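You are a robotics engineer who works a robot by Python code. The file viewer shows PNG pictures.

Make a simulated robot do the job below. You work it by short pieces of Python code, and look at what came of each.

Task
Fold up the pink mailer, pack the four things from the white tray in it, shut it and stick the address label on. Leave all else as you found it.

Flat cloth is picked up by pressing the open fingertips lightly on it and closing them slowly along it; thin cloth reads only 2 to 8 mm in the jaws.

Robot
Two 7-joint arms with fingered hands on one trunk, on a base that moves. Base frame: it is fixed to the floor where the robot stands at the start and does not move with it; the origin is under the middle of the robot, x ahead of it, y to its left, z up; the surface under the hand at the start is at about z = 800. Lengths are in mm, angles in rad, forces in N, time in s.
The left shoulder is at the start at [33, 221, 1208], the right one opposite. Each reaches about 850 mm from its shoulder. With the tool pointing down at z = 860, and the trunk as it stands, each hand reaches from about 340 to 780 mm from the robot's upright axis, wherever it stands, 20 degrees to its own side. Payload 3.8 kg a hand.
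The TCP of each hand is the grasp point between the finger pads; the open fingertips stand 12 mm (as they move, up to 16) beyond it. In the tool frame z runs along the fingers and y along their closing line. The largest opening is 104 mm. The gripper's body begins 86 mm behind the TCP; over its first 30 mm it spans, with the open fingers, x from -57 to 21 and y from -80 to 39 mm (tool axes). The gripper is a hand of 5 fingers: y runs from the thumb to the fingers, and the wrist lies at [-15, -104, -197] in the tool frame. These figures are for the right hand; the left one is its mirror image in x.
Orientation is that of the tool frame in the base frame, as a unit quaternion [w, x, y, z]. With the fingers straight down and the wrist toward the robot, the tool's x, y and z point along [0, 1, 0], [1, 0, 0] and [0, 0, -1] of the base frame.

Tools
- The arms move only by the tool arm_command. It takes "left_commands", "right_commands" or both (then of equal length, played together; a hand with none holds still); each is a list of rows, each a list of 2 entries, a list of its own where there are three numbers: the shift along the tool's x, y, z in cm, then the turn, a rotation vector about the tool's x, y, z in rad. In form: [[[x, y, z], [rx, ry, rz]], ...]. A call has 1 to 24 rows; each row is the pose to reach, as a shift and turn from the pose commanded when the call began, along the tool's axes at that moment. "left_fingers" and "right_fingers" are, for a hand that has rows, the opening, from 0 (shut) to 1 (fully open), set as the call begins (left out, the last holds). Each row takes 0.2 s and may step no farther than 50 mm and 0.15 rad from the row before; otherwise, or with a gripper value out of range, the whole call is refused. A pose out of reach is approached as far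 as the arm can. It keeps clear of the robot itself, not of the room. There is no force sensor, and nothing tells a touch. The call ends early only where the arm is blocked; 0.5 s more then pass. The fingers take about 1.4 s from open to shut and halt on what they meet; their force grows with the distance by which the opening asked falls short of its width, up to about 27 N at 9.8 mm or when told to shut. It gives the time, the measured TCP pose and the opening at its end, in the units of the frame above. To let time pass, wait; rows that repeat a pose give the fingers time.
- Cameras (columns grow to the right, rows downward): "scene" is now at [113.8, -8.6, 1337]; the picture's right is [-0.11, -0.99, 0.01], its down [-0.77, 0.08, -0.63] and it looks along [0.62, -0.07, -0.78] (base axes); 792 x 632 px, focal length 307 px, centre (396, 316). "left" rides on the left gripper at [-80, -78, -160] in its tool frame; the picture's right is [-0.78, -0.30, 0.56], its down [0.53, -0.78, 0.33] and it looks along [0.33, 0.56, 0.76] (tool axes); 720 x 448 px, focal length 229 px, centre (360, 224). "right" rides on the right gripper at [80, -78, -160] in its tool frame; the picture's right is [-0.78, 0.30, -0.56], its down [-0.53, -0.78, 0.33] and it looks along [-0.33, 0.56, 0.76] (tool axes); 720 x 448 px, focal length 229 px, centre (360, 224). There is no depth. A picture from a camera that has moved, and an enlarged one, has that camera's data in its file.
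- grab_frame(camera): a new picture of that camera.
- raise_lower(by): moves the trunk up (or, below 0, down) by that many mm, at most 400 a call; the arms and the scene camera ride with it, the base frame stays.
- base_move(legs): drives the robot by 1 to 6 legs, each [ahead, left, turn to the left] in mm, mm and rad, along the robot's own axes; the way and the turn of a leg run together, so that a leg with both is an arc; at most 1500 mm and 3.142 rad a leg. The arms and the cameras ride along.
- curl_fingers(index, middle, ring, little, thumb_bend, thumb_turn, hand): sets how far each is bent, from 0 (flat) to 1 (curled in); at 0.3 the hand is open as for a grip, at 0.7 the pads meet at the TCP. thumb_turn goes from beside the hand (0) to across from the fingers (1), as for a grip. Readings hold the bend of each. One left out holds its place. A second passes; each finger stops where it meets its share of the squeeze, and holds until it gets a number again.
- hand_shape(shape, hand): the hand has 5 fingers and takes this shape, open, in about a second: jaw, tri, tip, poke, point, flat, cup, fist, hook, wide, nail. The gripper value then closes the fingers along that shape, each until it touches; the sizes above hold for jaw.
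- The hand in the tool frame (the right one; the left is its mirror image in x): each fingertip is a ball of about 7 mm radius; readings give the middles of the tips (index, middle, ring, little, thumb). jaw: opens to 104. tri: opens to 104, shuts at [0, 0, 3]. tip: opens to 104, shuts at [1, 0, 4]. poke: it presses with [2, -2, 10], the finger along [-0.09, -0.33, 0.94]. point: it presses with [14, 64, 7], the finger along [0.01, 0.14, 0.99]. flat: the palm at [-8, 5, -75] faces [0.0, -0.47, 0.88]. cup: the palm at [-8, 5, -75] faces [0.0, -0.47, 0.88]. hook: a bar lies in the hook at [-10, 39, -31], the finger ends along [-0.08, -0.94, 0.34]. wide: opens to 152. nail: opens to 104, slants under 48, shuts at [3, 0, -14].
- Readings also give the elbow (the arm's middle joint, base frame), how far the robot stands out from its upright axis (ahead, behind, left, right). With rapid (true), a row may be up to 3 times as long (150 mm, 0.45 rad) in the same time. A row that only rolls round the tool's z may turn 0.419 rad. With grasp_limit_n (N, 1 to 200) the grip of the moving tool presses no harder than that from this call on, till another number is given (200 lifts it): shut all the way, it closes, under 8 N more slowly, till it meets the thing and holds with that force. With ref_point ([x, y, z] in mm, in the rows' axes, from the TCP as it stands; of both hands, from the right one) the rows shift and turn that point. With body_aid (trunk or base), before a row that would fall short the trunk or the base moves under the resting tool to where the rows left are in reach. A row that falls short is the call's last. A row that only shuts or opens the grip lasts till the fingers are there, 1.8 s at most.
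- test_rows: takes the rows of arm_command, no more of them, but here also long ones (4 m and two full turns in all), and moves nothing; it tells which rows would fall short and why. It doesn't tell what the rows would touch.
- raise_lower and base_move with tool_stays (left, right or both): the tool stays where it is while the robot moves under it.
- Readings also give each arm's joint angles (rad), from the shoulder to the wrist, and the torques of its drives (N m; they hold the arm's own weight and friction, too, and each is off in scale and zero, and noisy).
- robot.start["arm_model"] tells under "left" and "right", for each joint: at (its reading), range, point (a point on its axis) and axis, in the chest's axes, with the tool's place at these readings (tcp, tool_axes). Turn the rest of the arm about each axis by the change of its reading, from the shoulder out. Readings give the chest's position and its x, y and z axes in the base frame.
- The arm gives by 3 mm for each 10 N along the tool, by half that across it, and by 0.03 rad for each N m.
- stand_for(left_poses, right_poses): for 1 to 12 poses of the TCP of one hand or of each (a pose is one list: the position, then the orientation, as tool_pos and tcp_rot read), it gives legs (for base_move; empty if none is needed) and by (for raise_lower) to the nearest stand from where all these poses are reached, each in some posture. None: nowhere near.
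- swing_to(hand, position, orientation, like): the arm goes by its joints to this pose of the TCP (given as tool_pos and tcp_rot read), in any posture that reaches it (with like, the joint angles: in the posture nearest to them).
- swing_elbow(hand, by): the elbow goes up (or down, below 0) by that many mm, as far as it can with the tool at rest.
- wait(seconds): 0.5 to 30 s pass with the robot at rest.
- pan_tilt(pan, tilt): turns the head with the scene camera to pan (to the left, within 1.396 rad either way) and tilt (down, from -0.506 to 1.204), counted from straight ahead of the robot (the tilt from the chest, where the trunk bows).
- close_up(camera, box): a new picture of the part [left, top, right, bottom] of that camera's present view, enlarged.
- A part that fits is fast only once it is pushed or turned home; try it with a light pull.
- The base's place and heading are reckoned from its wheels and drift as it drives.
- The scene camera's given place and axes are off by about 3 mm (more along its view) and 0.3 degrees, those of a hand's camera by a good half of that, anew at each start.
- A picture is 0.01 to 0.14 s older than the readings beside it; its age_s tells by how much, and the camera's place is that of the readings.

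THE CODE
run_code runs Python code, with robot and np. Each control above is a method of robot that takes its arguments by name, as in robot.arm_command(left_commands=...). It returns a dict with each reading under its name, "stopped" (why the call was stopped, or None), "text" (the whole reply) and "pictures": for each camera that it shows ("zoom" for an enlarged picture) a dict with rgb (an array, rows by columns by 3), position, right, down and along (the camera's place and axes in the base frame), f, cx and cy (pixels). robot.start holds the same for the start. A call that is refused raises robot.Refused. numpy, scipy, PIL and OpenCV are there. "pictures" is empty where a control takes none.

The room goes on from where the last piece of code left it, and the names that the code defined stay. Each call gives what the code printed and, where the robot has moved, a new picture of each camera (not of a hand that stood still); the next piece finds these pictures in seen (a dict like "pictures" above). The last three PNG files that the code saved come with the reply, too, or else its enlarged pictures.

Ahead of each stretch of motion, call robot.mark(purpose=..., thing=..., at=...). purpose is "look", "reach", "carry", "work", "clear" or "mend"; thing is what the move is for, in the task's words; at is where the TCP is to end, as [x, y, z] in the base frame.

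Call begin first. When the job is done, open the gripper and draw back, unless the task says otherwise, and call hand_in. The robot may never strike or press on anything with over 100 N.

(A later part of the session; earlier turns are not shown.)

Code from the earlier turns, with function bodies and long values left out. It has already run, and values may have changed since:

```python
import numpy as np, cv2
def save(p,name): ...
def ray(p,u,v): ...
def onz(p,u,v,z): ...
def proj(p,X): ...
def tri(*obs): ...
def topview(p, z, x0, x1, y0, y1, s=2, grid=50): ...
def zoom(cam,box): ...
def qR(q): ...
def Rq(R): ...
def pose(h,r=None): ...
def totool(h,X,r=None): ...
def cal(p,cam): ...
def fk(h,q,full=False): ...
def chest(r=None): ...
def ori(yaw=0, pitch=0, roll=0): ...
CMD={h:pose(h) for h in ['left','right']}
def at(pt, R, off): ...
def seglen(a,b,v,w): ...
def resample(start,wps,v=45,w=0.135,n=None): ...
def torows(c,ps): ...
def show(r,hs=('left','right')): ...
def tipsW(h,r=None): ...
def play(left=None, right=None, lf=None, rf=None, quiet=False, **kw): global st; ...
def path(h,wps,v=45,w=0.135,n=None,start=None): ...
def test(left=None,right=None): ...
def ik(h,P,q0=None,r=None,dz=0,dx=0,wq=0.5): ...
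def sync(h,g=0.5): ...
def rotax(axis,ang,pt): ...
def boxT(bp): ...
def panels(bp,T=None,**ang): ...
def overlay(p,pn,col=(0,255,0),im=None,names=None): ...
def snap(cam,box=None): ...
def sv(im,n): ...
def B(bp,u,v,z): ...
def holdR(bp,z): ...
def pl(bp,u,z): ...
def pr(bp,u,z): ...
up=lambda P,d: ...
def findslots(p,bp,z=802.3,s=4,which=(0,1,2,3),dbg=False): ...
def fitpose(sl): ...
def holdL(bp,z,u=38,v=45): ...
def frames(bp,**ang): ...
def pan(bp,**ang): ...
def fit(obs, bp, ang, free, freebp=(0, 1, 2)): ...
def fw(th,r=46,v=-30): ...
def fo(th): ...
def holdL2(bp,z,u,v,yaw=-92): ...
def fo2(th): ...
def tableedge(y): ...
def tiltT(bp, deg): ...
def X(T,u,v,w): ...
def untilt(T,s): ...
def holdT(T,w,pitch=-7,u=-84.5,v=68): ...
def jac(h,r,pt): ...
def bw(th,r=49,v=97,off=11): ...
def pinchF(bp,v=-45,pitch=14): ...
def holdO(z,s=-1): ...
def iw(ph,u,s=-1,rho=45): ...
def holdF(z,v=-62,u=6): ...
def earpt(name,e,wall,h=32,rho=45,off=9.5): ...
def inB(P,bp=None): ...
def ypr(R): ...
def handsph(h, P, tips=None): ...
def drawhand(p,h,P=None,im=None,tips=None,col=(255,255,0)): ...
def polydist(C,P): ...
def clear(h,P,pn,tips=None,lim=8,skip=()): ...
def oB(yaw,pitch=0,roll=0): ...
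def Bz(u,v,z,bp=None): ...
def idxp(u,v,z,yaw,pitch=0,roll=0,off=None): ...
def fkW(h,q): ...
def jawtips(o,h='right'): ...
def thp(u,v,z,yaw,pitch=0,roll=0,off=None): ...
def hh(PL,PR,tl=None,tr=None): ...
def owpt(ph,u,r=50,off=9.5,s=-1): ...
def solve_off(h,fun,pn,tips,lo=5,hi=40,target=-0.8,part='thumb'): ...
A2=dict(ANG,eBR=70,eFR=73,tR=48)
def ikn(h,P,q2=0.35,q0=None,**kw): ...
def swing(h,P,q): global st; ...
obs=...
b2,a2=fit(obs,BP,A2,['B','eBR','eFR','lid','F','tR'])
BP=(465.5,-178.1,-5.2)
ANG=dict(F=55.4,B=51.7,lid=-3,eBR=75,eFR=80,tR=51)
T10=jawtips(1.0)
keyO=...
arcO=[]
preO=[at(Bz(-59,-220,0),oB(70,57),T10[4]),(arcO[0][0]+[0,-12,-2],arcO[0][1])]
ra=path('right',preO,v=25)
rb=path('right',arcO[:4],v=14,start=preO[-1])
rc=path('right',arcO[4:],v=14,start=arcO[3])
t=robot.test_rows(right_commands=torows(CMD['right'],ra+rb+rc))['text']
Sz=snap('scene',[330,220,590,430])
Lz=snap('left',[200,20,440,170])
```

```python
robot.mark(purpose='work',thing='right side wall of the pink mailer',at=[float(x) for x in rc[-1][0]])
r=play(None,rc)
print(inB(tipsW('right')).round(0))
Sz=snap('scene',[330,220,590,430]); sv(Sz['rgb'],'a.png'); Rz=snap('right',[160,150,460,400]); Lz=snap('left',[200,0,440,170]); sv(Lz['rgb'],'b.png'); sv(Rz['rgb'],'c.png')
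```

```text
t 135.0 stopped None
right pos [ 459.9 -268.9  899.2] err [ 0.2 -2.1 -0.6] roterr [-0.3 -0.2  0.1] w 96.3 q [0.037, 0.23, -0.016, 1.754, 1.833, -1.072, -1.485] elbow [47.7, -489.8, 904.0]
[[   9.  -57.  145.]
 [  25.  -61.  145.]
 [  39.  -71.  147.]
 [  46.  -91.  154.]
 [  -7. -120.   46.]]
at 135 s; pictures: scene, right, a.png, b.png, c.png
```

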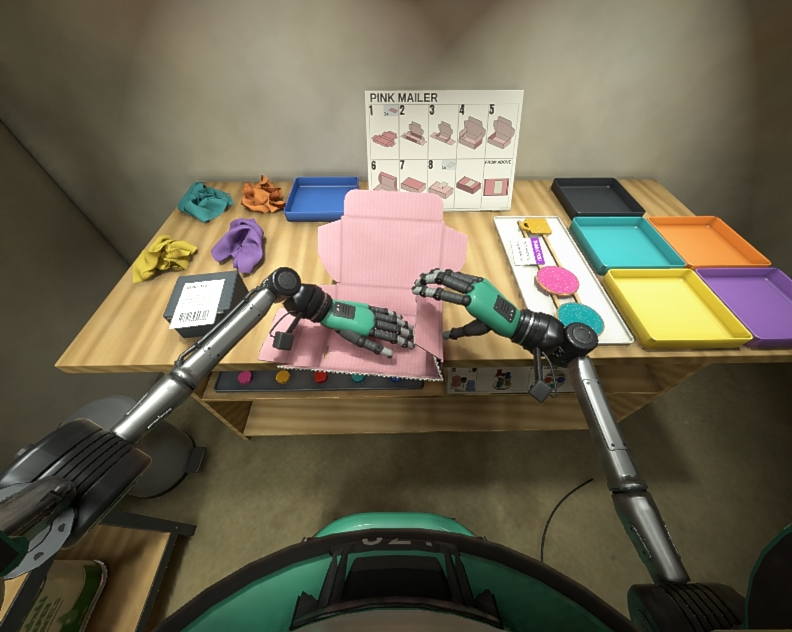

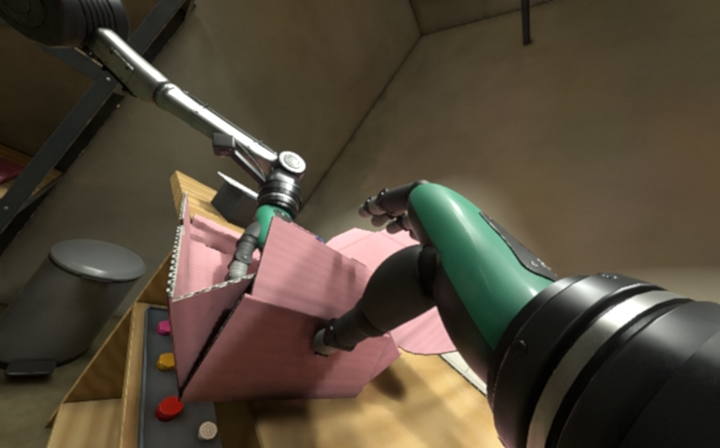

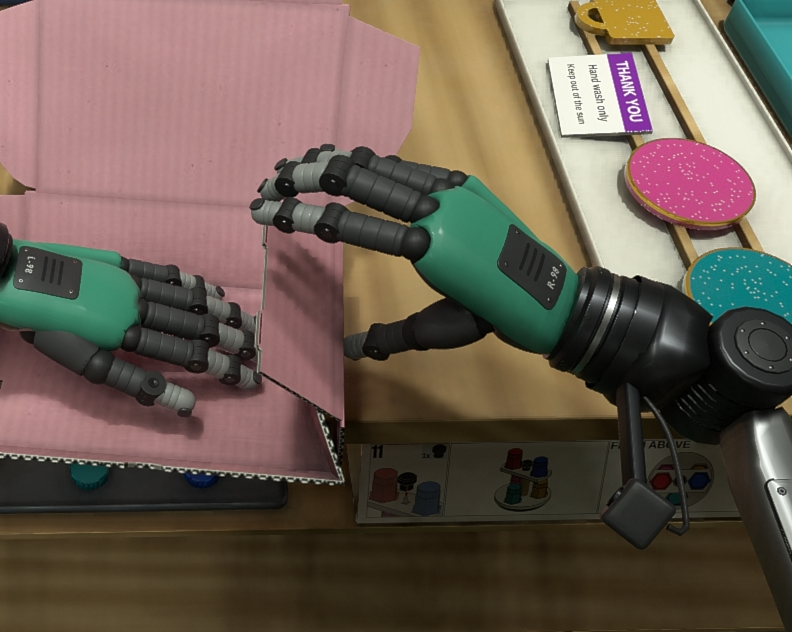

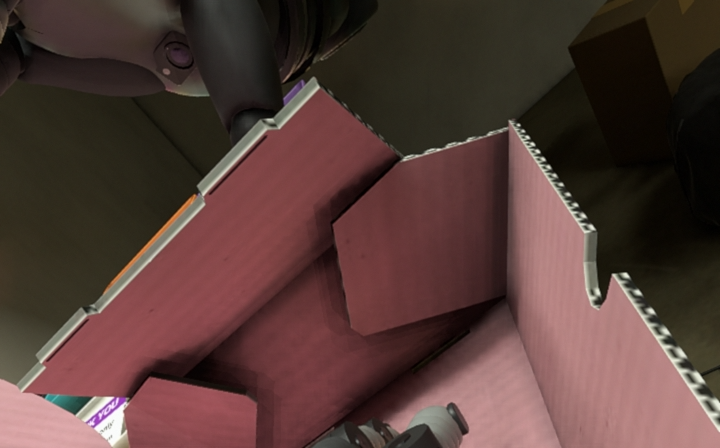

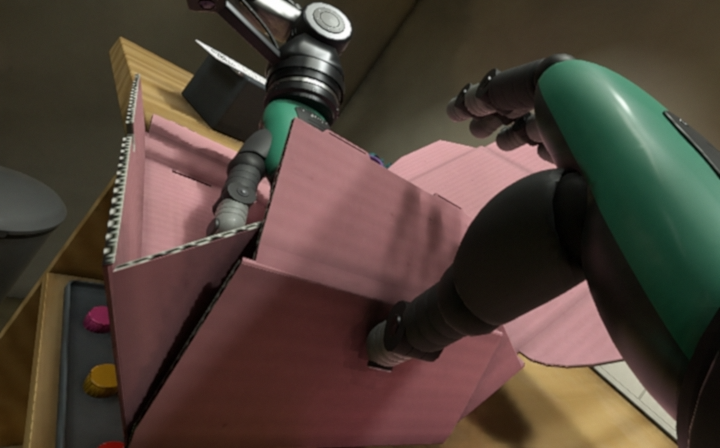

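```python
A3=dict(ANG,F=56,oR=55,tR=52)
T7=jawtips(0.7); TL75=jawtips(0.75,'left'); TLF=np.array([[-10.5,96.6,-24.0],[10.7,106.4,-19.0],[32.2,98.4,-23.9],[54.8,75.0,-35.8],[-39.8,57.2,-47.4]])
def tcp(u,v,z,yaw,pitch=0,roll=0): return (Bz(u,v,z),oB(yaw,pitch,roll))
r1=path('right',[at(Bz(-8,-150,48),oB(70,58),T10[4]),at(Bz(-8,-176,62),oB(70,56),T10[4])],n=4)
r2=path('right',[at(Bz(-8,-182,120),oB(72,45),T10[4]),tcp(-8,-135,175,78,25)],start=r1[-1],n=6)
l1=[CMD['left']]*4; l2=path('left',[up(CMD['left'],45),tcp(-5,70,90,-75,2),tcp(0,100,125,-62,0)],n=6)
for a,b in zip(l1+l2,r1+r2): print(clear('left',a,pan(BP,**A3),TLF),clear('right',b,pan(BP,**A3),T10),hh(a,b,TLF,T10))
def holdJ(z,u=-8,v=-22,yaw=88): return tcp(u,v,z,yaw,1)
r3=path('right',[tcp(-8,-50,130,86,6),holdJ(60),holdJ(18),holdJ(3)],start=r2[-1],v=40)
def idxL(u,v,z,yaw,pitch=0): return at(Bz(u,v,z),oB(yaw,pitch),TL75[0])
preBL=[idxL(100,190,110,-22,-5),idxL(118,176,62,-20,-9),idxL(113,169,28,-22,-9),idxL(102,165,15,-27,-8)]
l3=path('left',preBL,start=l2[-1],v=40); n=max(len(l3),len(r3)); print(len(l3),len(r3))
l3=path('left',preBL,start=l2[-1],n=n+1); r3=path('right',[tcp(-8,-50,130,86,6),holdJ(60),holdJ(18),holdJ(3)],start=r2[-1],n=n); r3+=[r3[-1]]
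for a,b in zip(l3,r3): print(clear('left',a,pan(BP,**A3),TL75),clear('right',b,pan(BP,**A3),T7),hh(a,b,TL75,T7))
test(l1+l2+l3,r1+r2+r3)
```

```text
{'floor': ('littleT', -8.3)} {'eFR': ('thumbT', 6.8), 'oR': ('thumb', 2.0), 'tR': ('thumb', -3.6), 'iR': ('thumb', -8.4)} ('middleT', 'thumbT', 74.9)
{'floor': ('littleT', -8.3)} {'oR': ('thumbT', -6.9), 'tR': ('thumbT', -5.7), 'iR': ('thumb', -4.8)} ('middleT', 'thumbT', 87.3)
{'floor': ('littleT', -8.3)} {'oR': ('thumbT', 4.2), 'tR': ('thumbT', 4.0), 'iR': ('thumbT', 4.8)} ('middleT', 'thumbT', 102.7)
{'floor': ('littleT', -8.3)} {} ('middleT', 'thumbT', 118.7)
{} {} ('middleT', 'thumbT', 117.0)
{} {} ('middle', 'indexT', 125.0)
{} {} ('middle', 'indexT', 105.7)
{} {} ('index', 'indexT', 89.6)
{} {} ('index', 'indexT', 89.1)
{} {} ('indexT', 'middleT', 92.7)
9 6
{} {} ('index', 'middle', 128.8)
{} {} ('index', 'middle', 126.2)
{} {} ('index', 'middle', 125.8)
{} {} ('index', 'middle', 128.1)
{} {} ('index', 'ring', 138.9)
{} {} ('index', 'ring', 154.5)
{} {} ('indexT', 'ring', 161.8)
{} {} ('indexT', 'ring', 159.5)
{'eBL': ('indexT', 5.7)} {'floor': ('thumbT', -8.6)} ('index', 'little', 151.7)
{'eBL': ('index', -2.7)} {'floor': ('thumbT', -8.6)} ('index', 'little', 139.2)
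every row is in reach
left fingertips at the last pose, as now bent (base frame): [[623.0, -56.0, 839.0], [643.0, -42.0, 832.0], [649.0, -19.0, 838.0], [642.0, 11.0, 853.0], [578.0, -61.0, 866.0]]
right fingertips at the last pose, as now bent (base frame): [[457.0, -141.0, 803.0], [474.0, -142.0, 802.0], [491.0, -144.0, 806.0], [505.0, -150.0, 824.0], [448.0, -259.0, 802.0]]
at 136 s; pictures: scene, right
```

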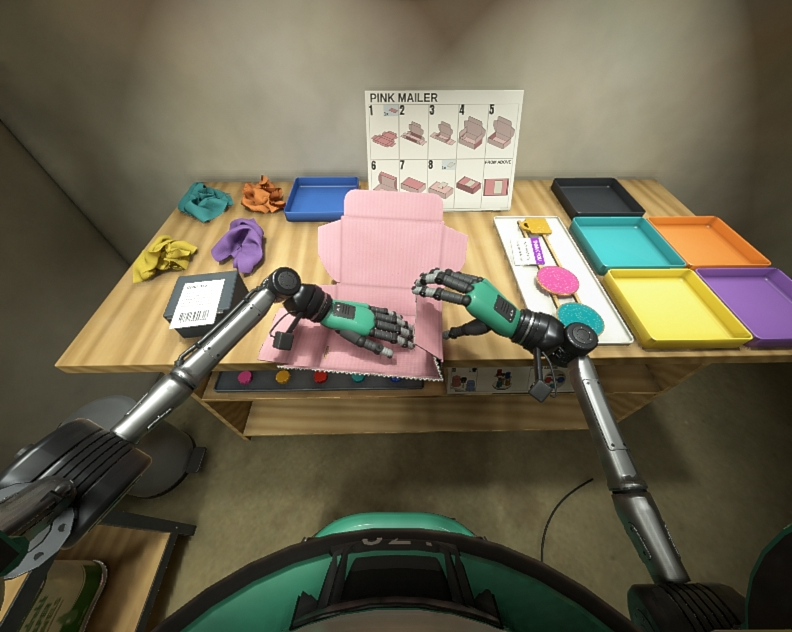

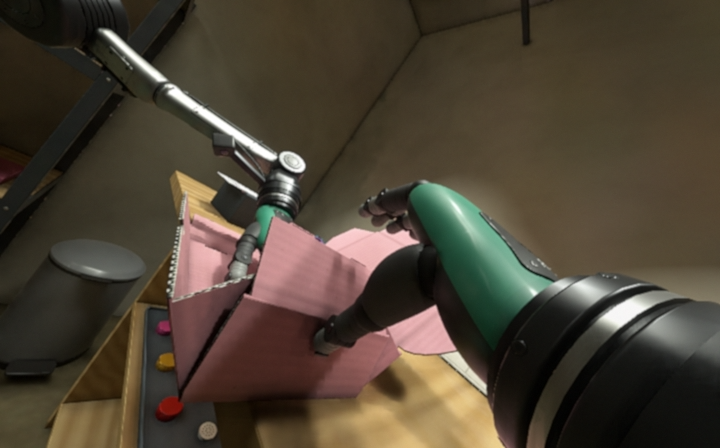

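```python
robot.mark(purpose='clear',thing='right side wall of the pink mailer',at=[float(x) for x in r2[-1][0]])
r=play(l1+l2,r1+r2)
robot.mark(purpose='reach',thing='back left ear of the pink mailer',at=[float(x) for x in preBL[-1][0]])
st=robot.hand_shape(shape='jaw',hand='left'); show(st)
Sz=snap('scene',[240,200,540,430]); sv(Sz['rgb'],'a.png'); Lp=snap('left'); Rp=snap('right')
sv(overlay(Sz,pan(BP,**A3)),'b.png')
```

```text
t 138.6 stopped None
left pos [473.2 -78.2 927.8] err [-1.4  0.3  0.5] roterr [-0.1 -0.1  0.2] w 96.0 q [0.668, 0.67, -0.508, 1.88, 1.218, -1.419, -0.48] elbow [187.7, 188.8, 1007.6]
right pos [ 445.9 -311.7  975.5] err [ 0.6  0.1 -1.8] roterr [-0.  -0.2 -0.2] w 95.9 q [0.365, 0.654, -0.166, 2.012, 1.534, -1.26, -0.744] elbow [129.7, -596.8, 973.9]
t 139.5 stopped None
left pos [473.2 -78.3 927.7] err [-1.4  0.2  0.4] roterr [-0.1 -0.1  0.2] w 100.0 q [0.668, 0.67, -0.508, 1.88, 1.218, -1.419, -0.48] elbow [187.7, 188.8, 1007.6]
right pos [ 445.9 -311.7  975.4] err [ 0.6  0.1 -1.9] roterr [-0.  -0.2 -0.2] w 95.9 q [0.365, 0.654, -0.166, 2.012, 1.534, -1.26, -0.744] elbow [129.7, -596.8, 973.9]
at 140 s; pictures: scene, right, left, a.png, b.png
```

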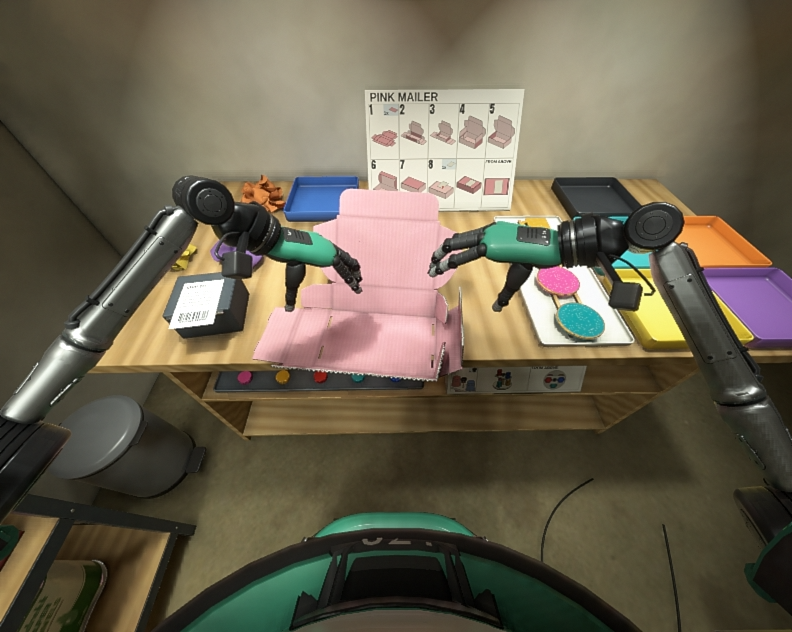

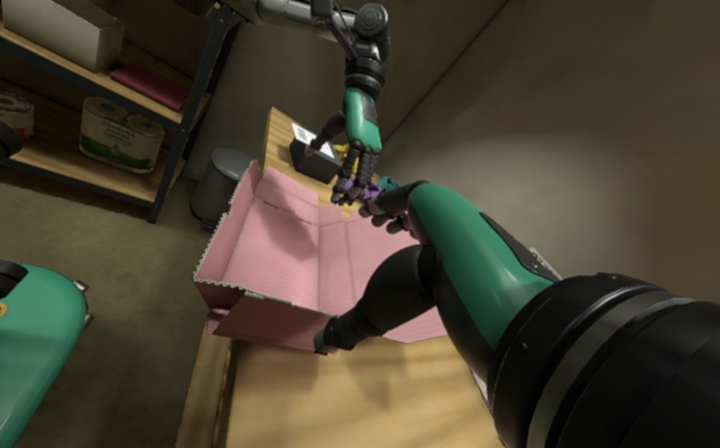

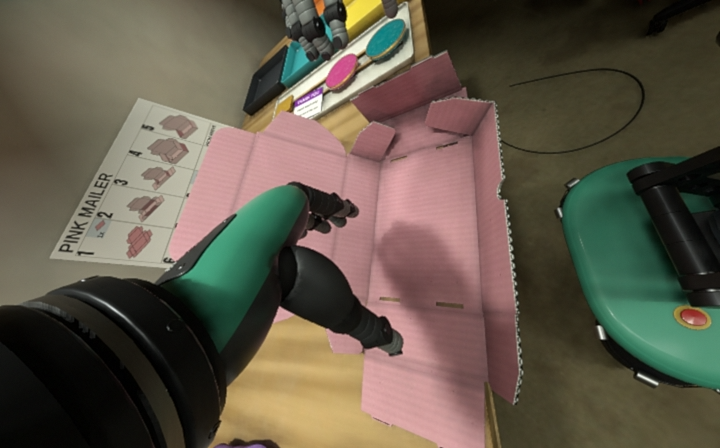

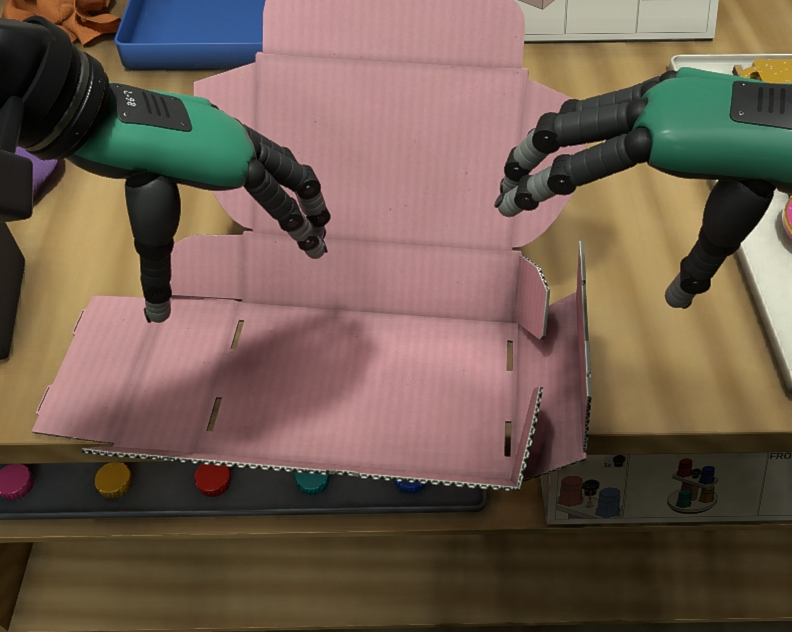

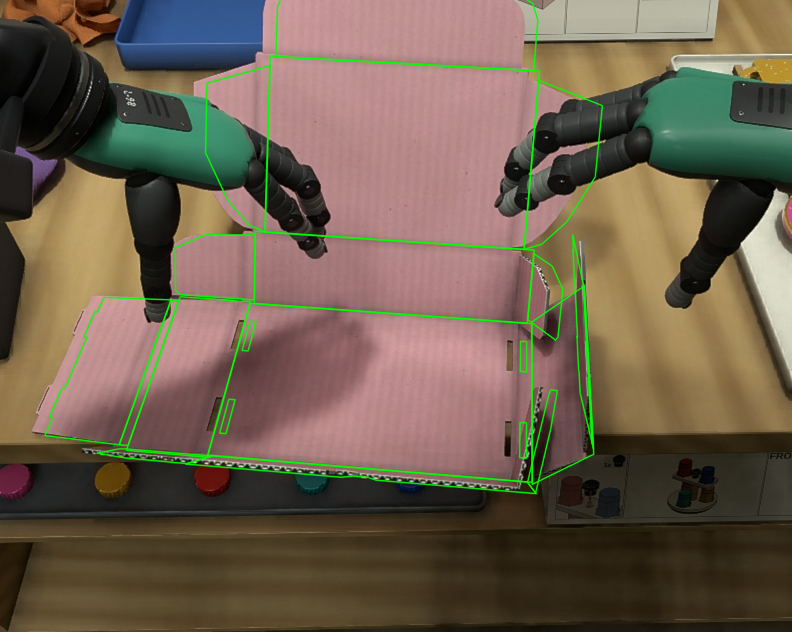

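```python
obs=[(Sz,510,355.5,'floor',37.6,-109.5),(Sz,507.5,438.5,'floor',-37.6,-109.5),(Sz,237.5,334,'floor',37.6,109.5),(Sz,214.5,414,'floor',-37.6,109.5),
     (Lp,390,299.5,'floor',37.6,109.5),(Lp,450,305,'floor',-37.6,109.5),(Lp,399,157.5,'floor',37.6,-109.5),(Lp,447,145.5,'floor',-37.6,-109.5),
     (Sz,521,256,'B',128,-112.5),(Sz,549,290,'eBR',113,-179),(Sz,540,388,'eFR',-113,-179),(Sz,519,489,'F',-130.5,-112.5),(Sz,527,69,'lid',268,-104.5),(Sz,256,53,'lid',268,104.5),(Sz,194,80,'dL',245,154.5),
     (Sz,581,241,'iR',66,-238.5),(Lp,352,96,'iR',66,-238.5),(Lp,449,52,'iR',-66,-238.5),(Sz,586,458,'oR',-72.5,-175.5),(Sz,33,432,'iL',-66,238.5),(Sz,93,295,'iL',66,238.5)]
b2,a2=fit(obs,BP,dict(A3,oR=45),['B','eBR','eFR','lid','F','tR','oR'])
BP=tuple(b2[:3]); ANG=a2
sv(overlay(Sz,pan(b2,**a2)),'a.png')
keyBL=[(0,72,52,17,-26,-8),(15,78,52,17,-28,-8),(35,77,50,18,-29,-8),(55,73,48,19,-28,-8),(75,67,46,21,-27,-9),(95,61,44,24,-24,-10),(112,57,44,27,-20,-10),(128,54,44,30,-16,-10),(142,52,44,32,-12,-10),(155,50,44,32,-10,-10)]
arcBL=[at(earpt('eBL',e,w,h,rho),oB(y,p),TL75[0]) for e,w,rho,h,y,p in keyBL]
preBL=[idxL(100,188,110,-22,-5),idxL(121,176,62,-20,-9),idxL(116,169,28,-22,-9),idxL(108,165,14,-26,-9)]
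l3=path('left',preBL,n=9); r3=path('right',[tcp(-8,-50,130,86,6),holdJ(60),holdJ(18),holdJ(3)],n=8); r3+=[r3[-1]]
for a,b in zip(l3,r3): print(clear('left',a,pan(BP,**ANG),TL75),clear('right',b,pan(BP,**ANG),T7),hh(a,b,TL75,T7))
for P,k in zip(arcBL,keyBL):
    pn=pan(BP,**dict(ANG,B=k[1],eBL=k[0]))
    print(k,inB(P[0]+TL75[[0,4]]@P[1].T).round(0).tolist(),clear('left',P,pn,TL75,lim=5),clear('right',r3[-1],pn,T7,skip=('floor',)),hh(P,r3[-1],TL75,T7))
lb=path('left',arcBL[:4],v=14,start=l3[-1]); lc=path('left',arcBL[4:],v=14,start=arcBL[3]); print(len(lb),len(lc))
test(l3+lb+lc,r3+[r3[-1]]*(len(lb)+len(lc)))
```

```text
bp [ 466.8 -167.9   -5.6  802.3    0.     0. ] {'B': 52.3, 'eBR': 75.0, 'eFR': 80.5, 'lid': -0.5, 'F': 58.0, 'tR': 52.5, 'oR': 45.8} res [0.6 1.  0.3 0.5 0.6 0.4 3.2 0.8 2.1 0.1 0.4 0.3 1.3 0.7 0.8 0.7 6.5 1.4
 1.  0.9 0.4]
{} {} ('index', 'middle', 126.3)
{} {} ('index', 'middle', 121.6)
{} {} ('index', 'middle', 120.4)
{} {} ('index', 'ring', 124.5)
{} {} ('index', 'ring', 141.7)
{} {} ('indexT', 'ring', 160.0)
{} {} ('indexT', 'ring', 160.8)
{} {'floor': ('thumbT', -8.6)} ('indexT', 'little', 155.8)
{'eBL': ('index', 3.9)} {'floor': ('thumbT', -8.6)} ('index', 'little', 142.1)
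(0, 72, 52, 17, -26, -8) [[85.0, 164.0, 13.0], [5.0, 210.0, 27.0]] {'eBL': ('index', -3.3)} {} ('index', 'ring', 130.7)
(15, 78, 52, 17, -28, -8) [[70.0, 165.0, 18.0], [-8.0, 214.0, 31.0]] {'eBL': ('index', -1.2)} {} ('index', 'ring', 124.8)
(35, 77, 50, 18, -29, -8) [[55.0, 159.0, 22.0], [-23.0, 209.0, 36.0]] {'eBL': ('index', -3.3)} {} ('index', 'ring', 113.7)
(55, 73, 48, 19, -28, -8) [[44.0, 148.0, 28.0], [-34.0, 196.0, 42.0]] {'eBL': ('index', -6.0)} {} ('index', 'middle', 100.1)
(75, 67, 46, 21, -27, -9) [[41.0, 134.0, 36.0], [-38.0, 181.0, 51.0]] {'eBL': ('index', -6.3)} {} ('index', 'middle', 86.6)
(95, 61, 44, 24, -24, -10) [[44.0, 118.0, 43.0], [-37.0, 161.0, 60.0]] {'eBL': ('index', -4.4)} {} ('index', 'ring', 74.7)
(112, 57, 44, 27, -20, -10) [[49.0, 105.0, 47.0], [-35.0, 142.0, 64.0]] {'eBL': ('index', -1.8)} {} ('index', 'ring', 64.6)
(128, 54, 44, 30, -16, -10) [[56.0, 93.0, 48.0], [-30.0, 124.0, 65.0]] {'eBL': ('index', 0.3)} {} ('indexT', 'ring', 56.6)
(142, 52, 44, 32, -12, -10) [[63.0, 84.0, 47.0], [-25.0, 109.0, 64.0]] {'eBL': ('indexT', 1.1)} {} ('indexT', 'little', 52.6)
(155, 50, 44, 32, -10, -10) [[71.0, 77.0, 42.0], [-18.0, 98.0, 59.0]] {'eBL': ('indexT', 1.1)} {} ('indexT', 'little', 49.5)
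6 7
every row is in reach
left fingertips at the last pose, as now bent (base frame): [[556.0, -102.0, 842.0], [561.0, -86.0, 841.0], [567.0, -70.0, 845.0], [571.0, -55.0, 864.0], [445.0, -65.0, 863.0]]
right fingertips at the last pose, as now bent (base frame): [[459.0, -131.0, 803.0], [476.0, -132.0, 802.0], [492.0, -134.0, 806.0], [507.0, -140.0, 824.0], [449.0, -247.0, 802.0]]
at 142 s; pictures: scene, a.png
```

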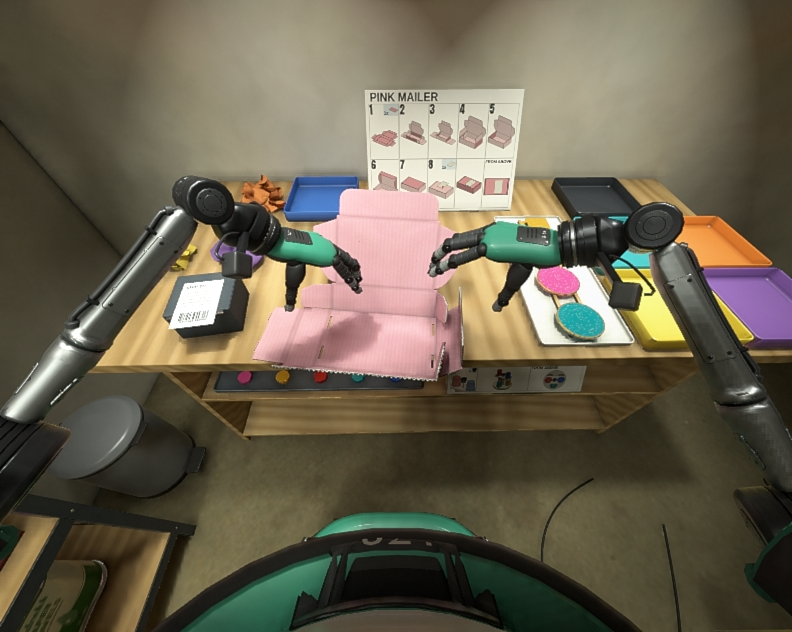

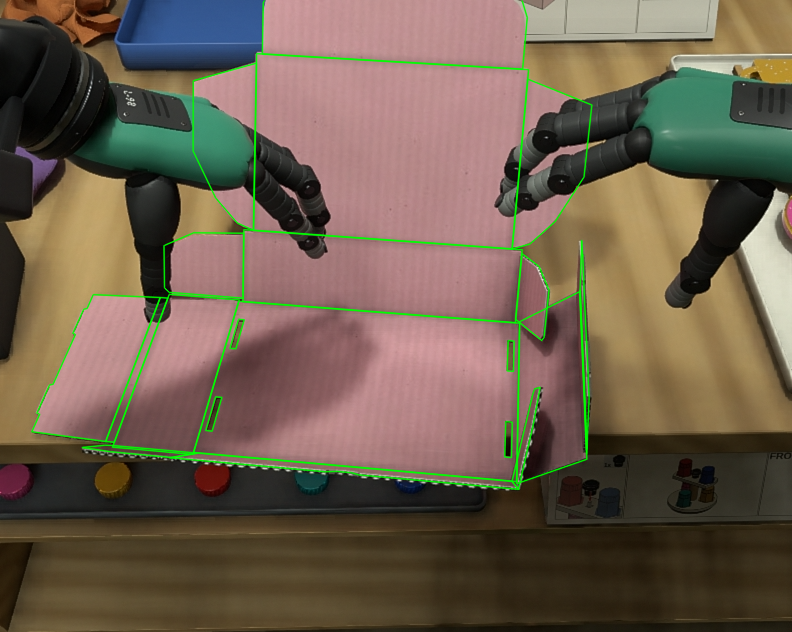

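```python
r3=path('right',[tcp(-8,-45,130,86,6),holdJ(60,v=-16),holdJ(18,v=-16),holdJ(3,v=-16)],n=8); r3+=[r3[-1]]
robot.mark(purpose='work',thing='back left ear of the pink mailer',at=[float(x) for x in lb[-1][0]])
r=play(l3+lb,r3,lf=0.75,rf=0.7)
print(inB(tipsW('left')).round(0),inB(tipsW('right')).round(0))
Sz=snap('scene',[240,200,540,430]); sv(Sz['rgb'],'a.png')
```

```text
t 146.2 stopped None
left pos [490.9   5.  840. ] err [-0.1  0.2  0. ] roterr [ 0.2 -0.4 -0.1] w 76.6 q [0.499, 0.757, -0.501, 1.833, 0.876, -1.278, -0.037] elbow [148.4, 208.7, 995.0]
right pos [ 459.2 -182.2  814.2] err [1.9 0.8 8.9] roterr [-0.6 -0.4 -0.3] w 74.1 q [0.679, 0.346, -0.792, 1.588, 1.052, -1.251, -0.696] elbow [211.3, -500.7, 971.2]
[[ 44. 148.  28.]
 [ 52. 162.  28.]
 [ 61. 177.  32.]
 [ 71. 189.  45.]
 [-34. 197.  41.]] [[-11.  30.   8.]
 [  7.  29.   8.]
 [ 22.  28.  12.]
 [ 38.  29.  26.]
 [ -7. -60.   9.]]
at 146 s; pictures: scene, right, left, a.png
```

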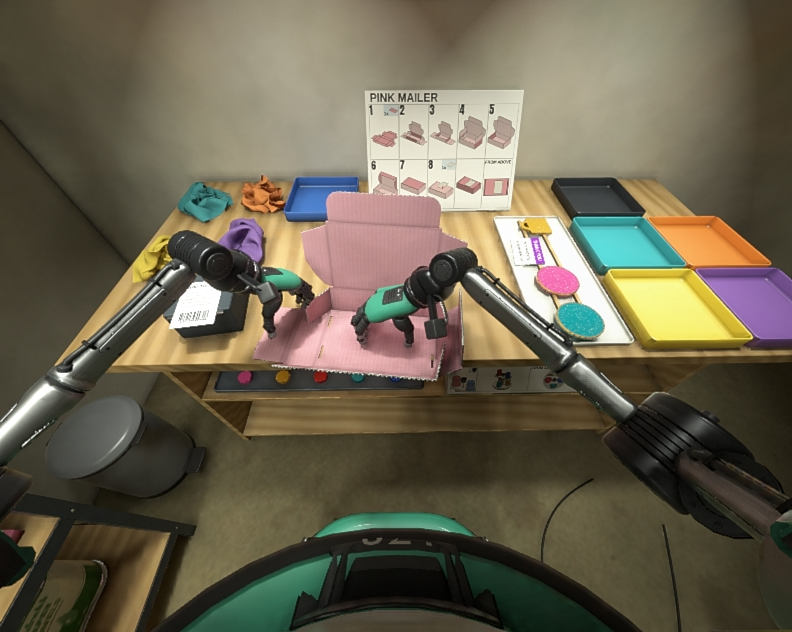

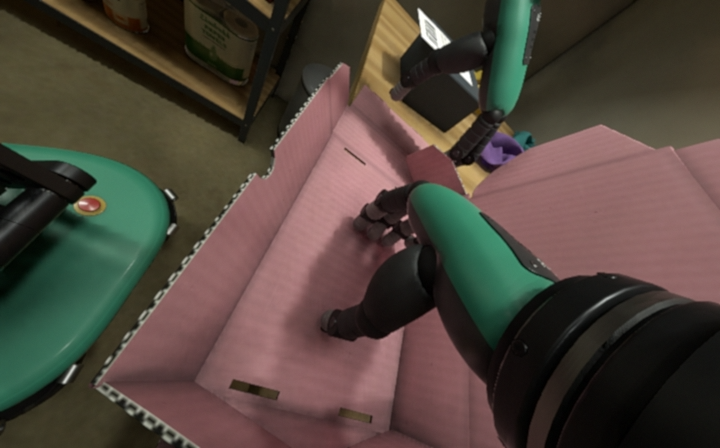

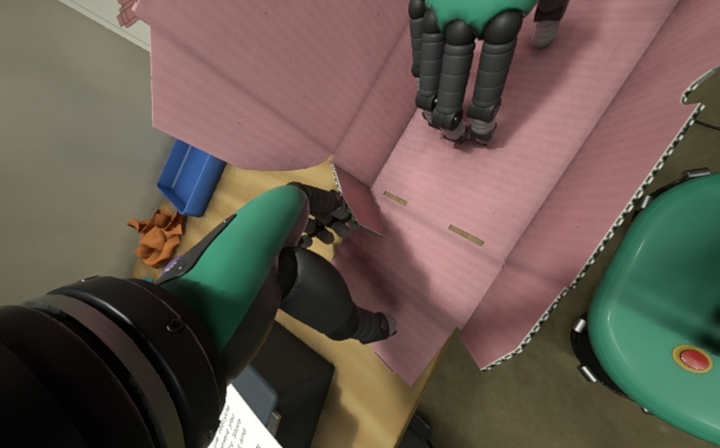

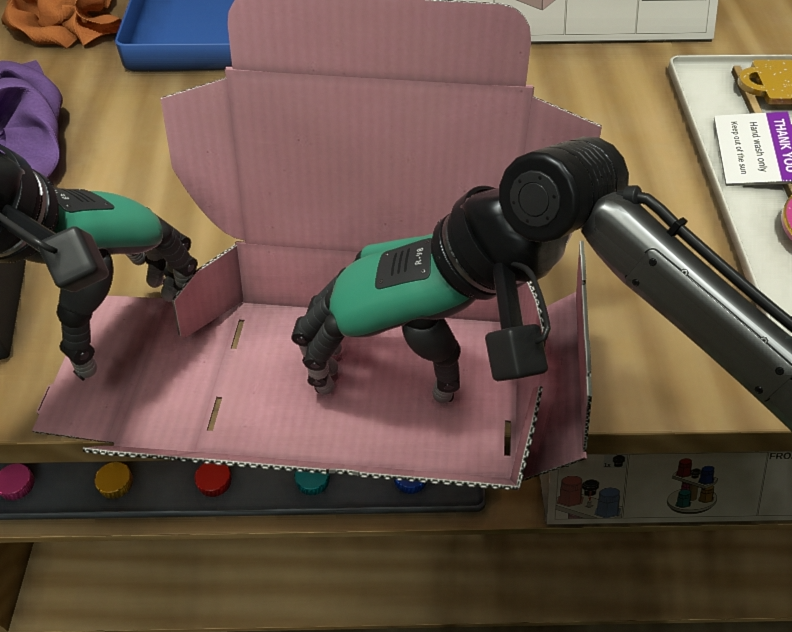

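```python
robot.mark(purpose='work',thing='back left ear of the pink mailer',at=[float(x) for x in lc[-1][0]])
r=play(lc,None)
TL4=jawtips(0.4,'left')
def thL(u,v,z,yaw,pitch=0,roll=0,off=None): return at(Bz(u,v,z),oB(yaw,pitch,roll),TL4[4] if off is None else off)
keyFL=[(0,74,52,16,6,15),(15,79,52,16,6,15),(35,78,50,17,4,15),(55,75,48,19,2,17),(75,71,46,21,-2,20),(95,66,44,24,-6,22),(112,62,44,27,-8,24),(128,59,44,29,-8,24),(142,57,44,30,-8,24),(150,56,44,30,-8,24)]
arcFL=[at(earpt('eFL',e,w,h,rho),oB(y,p),TL4[4]) for e,w,rho,h,y,p in keyFL]
A1=dict(ANG,eBL=78)
preFL=[idxL(42,112,66,-12,-8),thL(-55,165,84,-4,2),thL(-112,166,70,2,12),thL(-112,165,30,6,15),thL(-98,165,14,6,15)]
for P in preFL: print(inB(P[0]+TL4[[4,0,3]]@P[1].T).round(0).tolist(),clear('left',P,pan(BP,**A1),TL4),hh(P,pose('right'),TL4))
for P,k in zip(arcFL,keyFL):
    pn=pan(BP,**dict(A1,F=k[1],eFL=k[0]))
    print(k,inB(P[0]+TL4[[4,0,2]]@P[1].T).round(0).tolist(),clear('left',P,pn,TL4,lim=8),hh(P,pose('right'),TL4))
la=path('left',preFL,v=35); lb=path('left',arcFL[:4],v=14,start=preFL[-1]); lc=path('left',arcFL[4:],v=14,start=arcFL[3]); print(len(la),len(lb),len(lc))
test(la+lb+lc)
Sz=snap('scene',[240,200,540,430]); sv(Sz['rgb'],'a.png')
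```

```text
t 148.8 stopped None
left pos [501.7 -79.  855.8] err [-1.6  1.7  0.3] roterr [ 0.2 -0.4  0.2] w 76.6 q [0.628, 0.511, -0.644, 1.822, 0.541, -1.484, 0.431] elbow [191.3, 147.8, 978.0]
[[-29.0, 133.0, 77.0], [24.0, 116.0, 68.0], [38.0, 162.0, 86.0]] {'eBL': ('middle', -3.6)} ('indexT', 'middle', 61.1)
[[-55.0, 165.0, 84.0], [1.0, 155.0, 85.0], [5.0, 203.0, 103.0]] {} ('indexT', 'middle', 100.9)
[[-112.0, 166.0, 70.0], [-56.0, 162.0, 81.0], [-61.0, 210.0, 99.0]] {} ('index', 'middle', 121.1)
[[-112.0, 165.0, 30.0], [-57.0, 165.0, 44.0], [-66.0, 213.0, 62.0]] {} ('index', 'middle', 118.2)
[[-98.0, 165.0, 14.0], [-43.0, 165.0, 28.0], [-52.0, 213.0, 46.0]] {'eFL': ('thumb', -1.3)} ('index', 'middle', 111.4)
(0, 74, 52, 16, 6, 15) [[-85.0, 164.0, 13.0], [-29.0, 164.0, 26.0], [-33.0, 197.0, 30.0]] {'eFL': ('thumb', -0.8)} ('index', 'middle', 106.9)
(15, 79, 52, 16, 6, 15) [[-70.0, 165.0, 17.0], [-15.0, 165.0, 30.0], [-18.0, 198.0, 34.0]] {'eFL': ('thumbT', 0.8), 'oL': ('thumbT', 7.8)} ('index', 'middle', 105.2)
(35, 78, 50, 17, 4, 15) [[-54.0, 159.0, 21.0], [1.0, 157.0, 35.0], [-1.0, 190.0, 38.0]] {'eFL': ('thumb', -0.4)} ('index', 'middle', 96.3)
(55, 75, 48, 19, 2, 17) [[-43.0, 148.0, 27.0], [11.0, 144.0, 43.0], [10.0, 177.0, 46.0]] {'eFL': ('thumb', -1.8)} ('index', 'middle', 84.2)
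(75, 71, 46, 21, -2, 20) [[-38.0, 134.0, 34.0], [15.0, 126.0, 52.0], [16.0, 159.0, 56.0]] {'eFL': ('thumb', -2.0), 'eBL': ('indexT', 2.5)} ('indexT', 'middle', 67.0)
(95, 66, 44, 24, -6, 22) [[-40.0, 118.0, 40.0], [12.0, 107.0, 60.0], [15.0, 140.0, 64.0]] {'eFL': ('thumb', -1.8)} ('indexT', 'middle', 48.6)
(112, 62, 44, 27, -8, 24) [[-45.0, 105.0, 45.0], [6.0, 92.0, 67.0], [10.0, 125.0, 70.0]] {'eFL': ('thumb', -1.0)} ('indexT', 'middle', 35.0)
(128, 59, 44, 29, -8, 24) [[-51.0, 93.0, 46.0], [-0.0, 80.0, 68.0], [4.0, 113.0, 72.0]] {'eFL': ('thumb', -0.5)} ('indexT', 'middle', 24.1)
(142, 57, 44, 30, -8, 24) [[-58.0, 84.0, 44.0], [-8.0, 70.0, 66.0], [-3.0, 104.0, 70.0]] {'eFL': ('thumb', 0.1)} ('indexT', 'middle', 17.2)
(150, 56, 44, 30, -8, 24) [[-63.0, 79.0, 42.0], [-12.0, 66.0, 64.0], [-8.0, 99.0, 68.0]] {'eFL': ('thumb', 0.4)} ('indexT', 'middle', 15.1)
7 5 7
every row is in reach
left fingertips at the last pose, as now bent (base frame): [[478.0, -105.0, 873.0], [481.0, -89.0, 873.0], [484.0, -72.0, 877.0], [482.0, -56.0, 890.0], [396.0, -79.0, 836.0]]
at 149 s; pictures: scene, left, a.png
```

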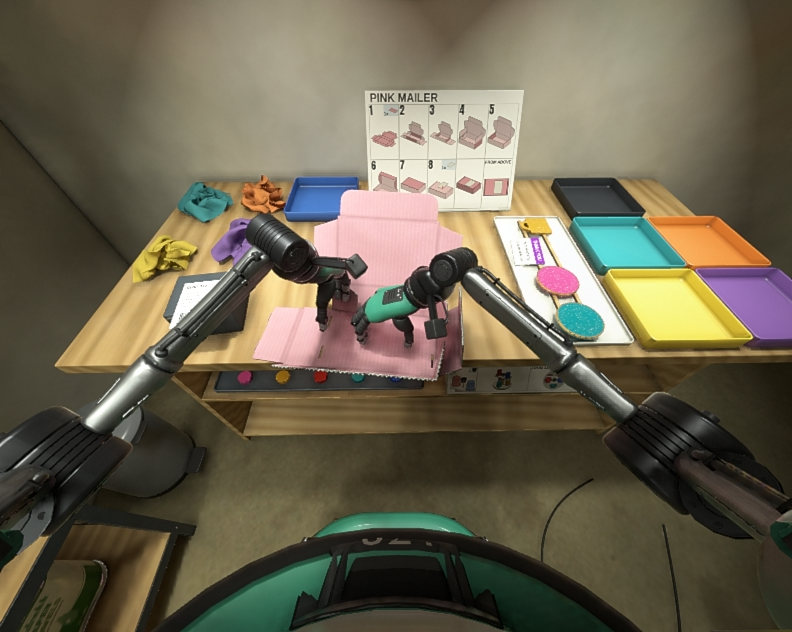

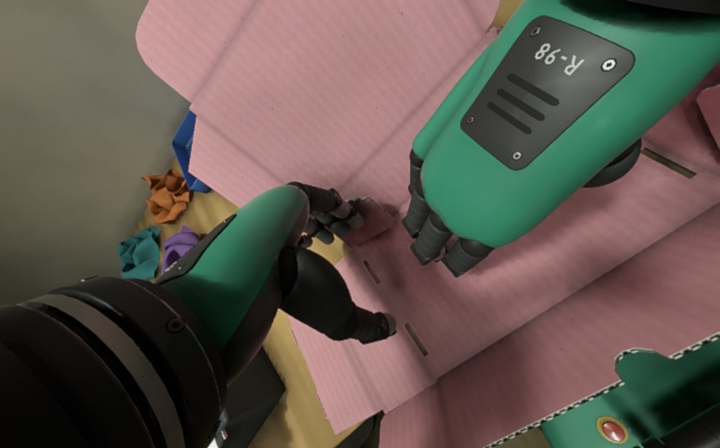

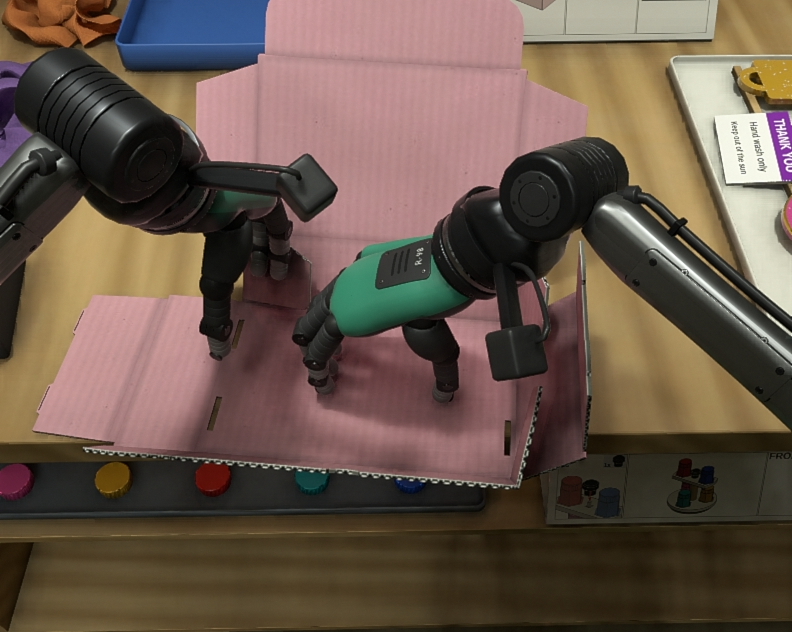

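```python
keyFL=[(0,74,52,16,6,15),(15,79,52,16,6,15),(35,78,50,17,5,15),(55,75,48,19,4,17),(75,71,46,21,3,20),(95,66,44,24,2,22),(112,62,44,27,2,24),(128,59,44,29,2,24),(142,57,44,30,2,24),(150,56,44,30,2,24)]
arcFL=[at(earpt('eFL',e,w,h,rho),oB(y,p),TL4[4]) for e,w,rho,h,y,p in keyFL]
preFL[-1]=thL(-101,165,14,6,15)
la=path('left',preFL,v=35); lb=path('left',arcFL,v=14,start=preFL[-1]); print(len(la),len(lb),hh(arcFL[-1],pose('right'),TL4))
t=robot.test_rows(left_commands=torows(CMD['left'],la+lb))['text']; print(t)
if t.startswith('every'):
    robot.mark(purpose='work',thing='front left ear of the pink mailer',at=[float(x) for x in lb[-1][0]])
    r=play(la+lb,None,lf=0.4)
    Sz=snap('scene',[240,200,540,430]); sv(Sz['rgb'],'a.png'); Lp=snap('left'); Rp=snap('right'); Rz=snap('right',[240,50,500,230]); sv(Rz['rgb'],'b.png')
```

```text
7 11 ('indexT', 'middle', 21.9)
every row is in reach
left fingertips at the last pose, as now bent (base frame): [[481.0, -94.0, 873.0], [481.0, -77.0, 873.0], [481.0, -60.0, 877.0], [476.0, -44.0, 890.0], [395.0, -82.0, 836.0]]
t 152.9 stopped None
left pos [437.3 -84.2 857.4] err [-0.1  0.4 -0.8] roterr [ 0.3 -0.4  0.2] w 40.2 q [-0.033, 0.583, -0.567, 2.293, -0.346, -1.042, 0.864] elbow [28.7, 167.0, 941.3]
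at 153 s; pictures: scene, right, left, a.png, b.png
```

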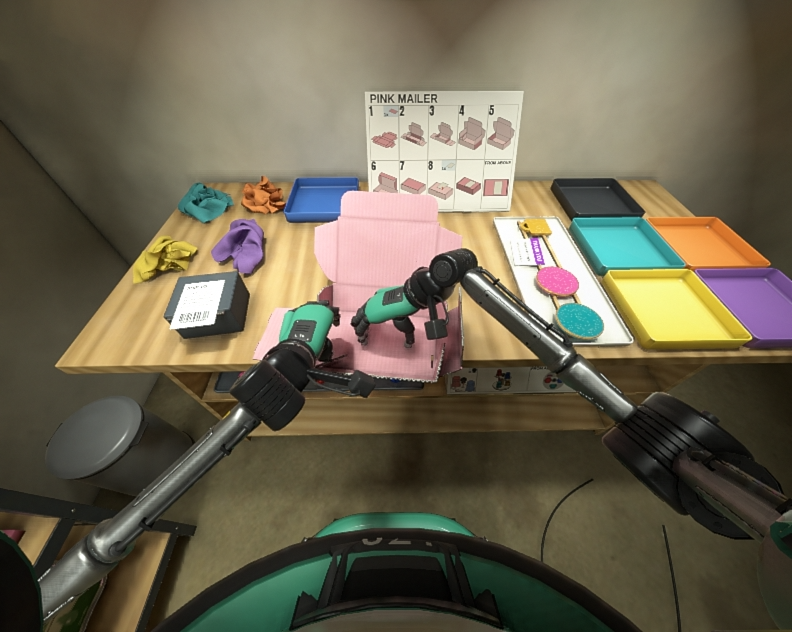

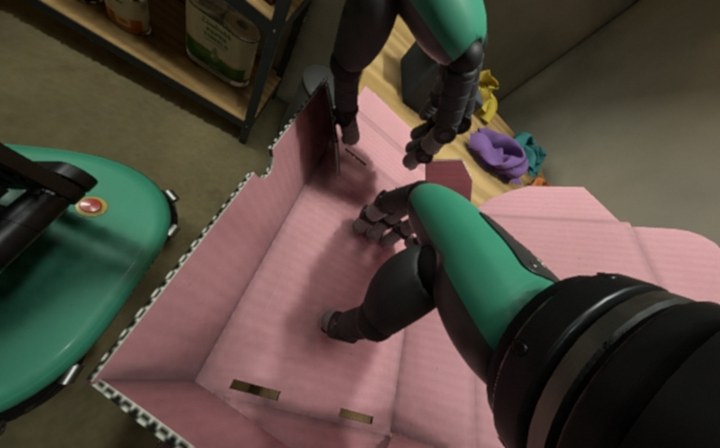

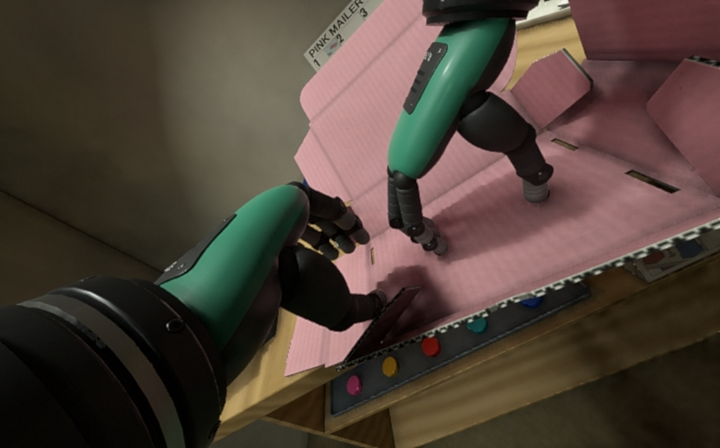

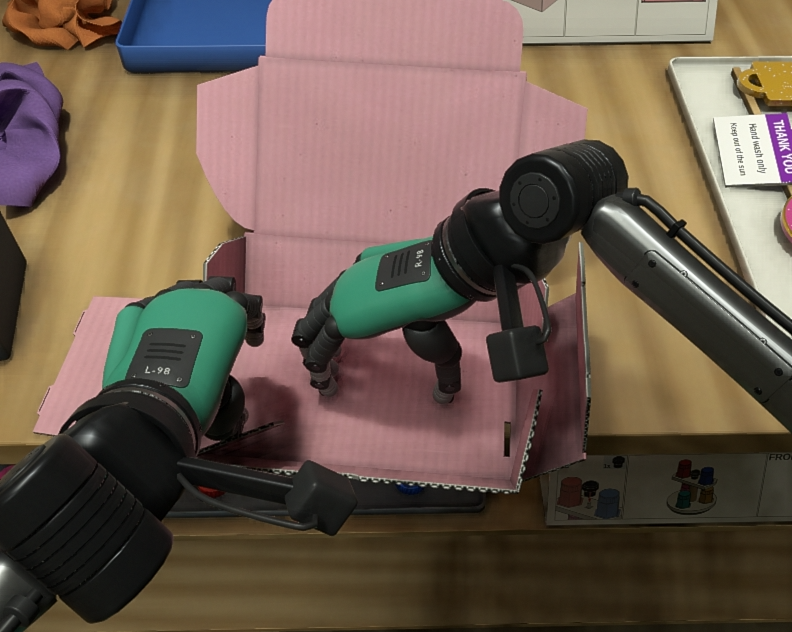

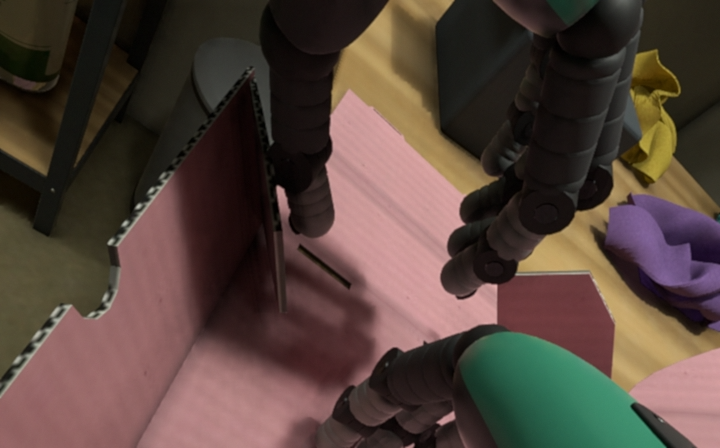

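```python
TL10=jawtips(1.0,'left')
lift=[thL(-36,112,74,2,22),at(Bz(55,128,112),oB(8,8),TL10[1])]
la=path('left',lift,v=35)
for P in la: print(inB(P[0]+TL10[[4,1]]@P[1].T).round(0).tolist(),hh(P,pose('right'),TL10))
t=robot.test_rows(left_commands=torows(CMD['left'],la))['text']; print(t)
robot.mark(purpose='reach',thing='front and back walls of the pink mailer',at=[float(x) for x in la[-1][0]])
r=play(la,None,lf=1.0)
st=robot.curl_fingers(hand='left',index=0.2,middle=0.22,ring=0.2,little=0.2,thumb_bend=0.0,thumb_turn=1.0)
print(st['left_bend'],st['left_fingertips'],inB(tipsW('left')).round(0))
Sz=snap('scene',[240,200,540,430]); sv(Sz['rgb'],'a.png'); Lp=snap('left'); Rp=snap('right'); Rz=snap('right',[280,50,540,230]); sv(Rz['rgb'],'b.png'); Lz=snap('left',[250,150,490,320]); sv(Lz['rgb'],'c.png')
```

```text
[[-76.0, 97.0, 49.0], [34.0, 112.0, 93.0]] ('indexT', 'middle', 52.6)
[[-65.0, 110.0, 67.0], [47.0, 126.0, 106.0]] ('indexT', 'middle', 75.3)
[[-63.0, 105.0, 82.0], [51.0, 127.0, 109.0]] ('thumbT', 'index', 76.8)
[[-60.0, 101.0, 97.0], [55.0, 128.0, 112.0]] ('thumbT', 'index', 75.9)
every row is in reach
left fingertips at the last pose, as now bent (base frame): [[503.0, -64.0, 910.0], [502.0, -47.0, 910.0], [502.0, -30.0, 914.0], [501.0, -16.0, 926.0], [447.0, -61.0, 903.0]]
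t 154.1 stopped None
left pos [474.9 -59.6 909.8] err [-0.7 -0.3 -0.2] roterr [-0.2 -0.1  0. ] w 101.4 q [0.33, 0.49, -0.48, 2.213, 0.093, -1.518, 0.688] elbow [121.8, 147.8, 942.8]
[0.2, 0.22, 0.2, 0.21, 0.0, 0.96] [[-8.4, 72.2, -2.9], [11.2, 73.0, 1.8], [28.6, 72.5, -5.3], [46.2, 62.6, -22.7], [-2.3, -77.7, -6.8]] [[ 69. 110. 121.]
 [ 67. 130. 116.]
 [ 63. 147. 123.]
 [ 49. 163. 139.]
 [-80.  96. 103.]]
at 155 s; pictures: scene, left, a.png, b.png, c.png
```

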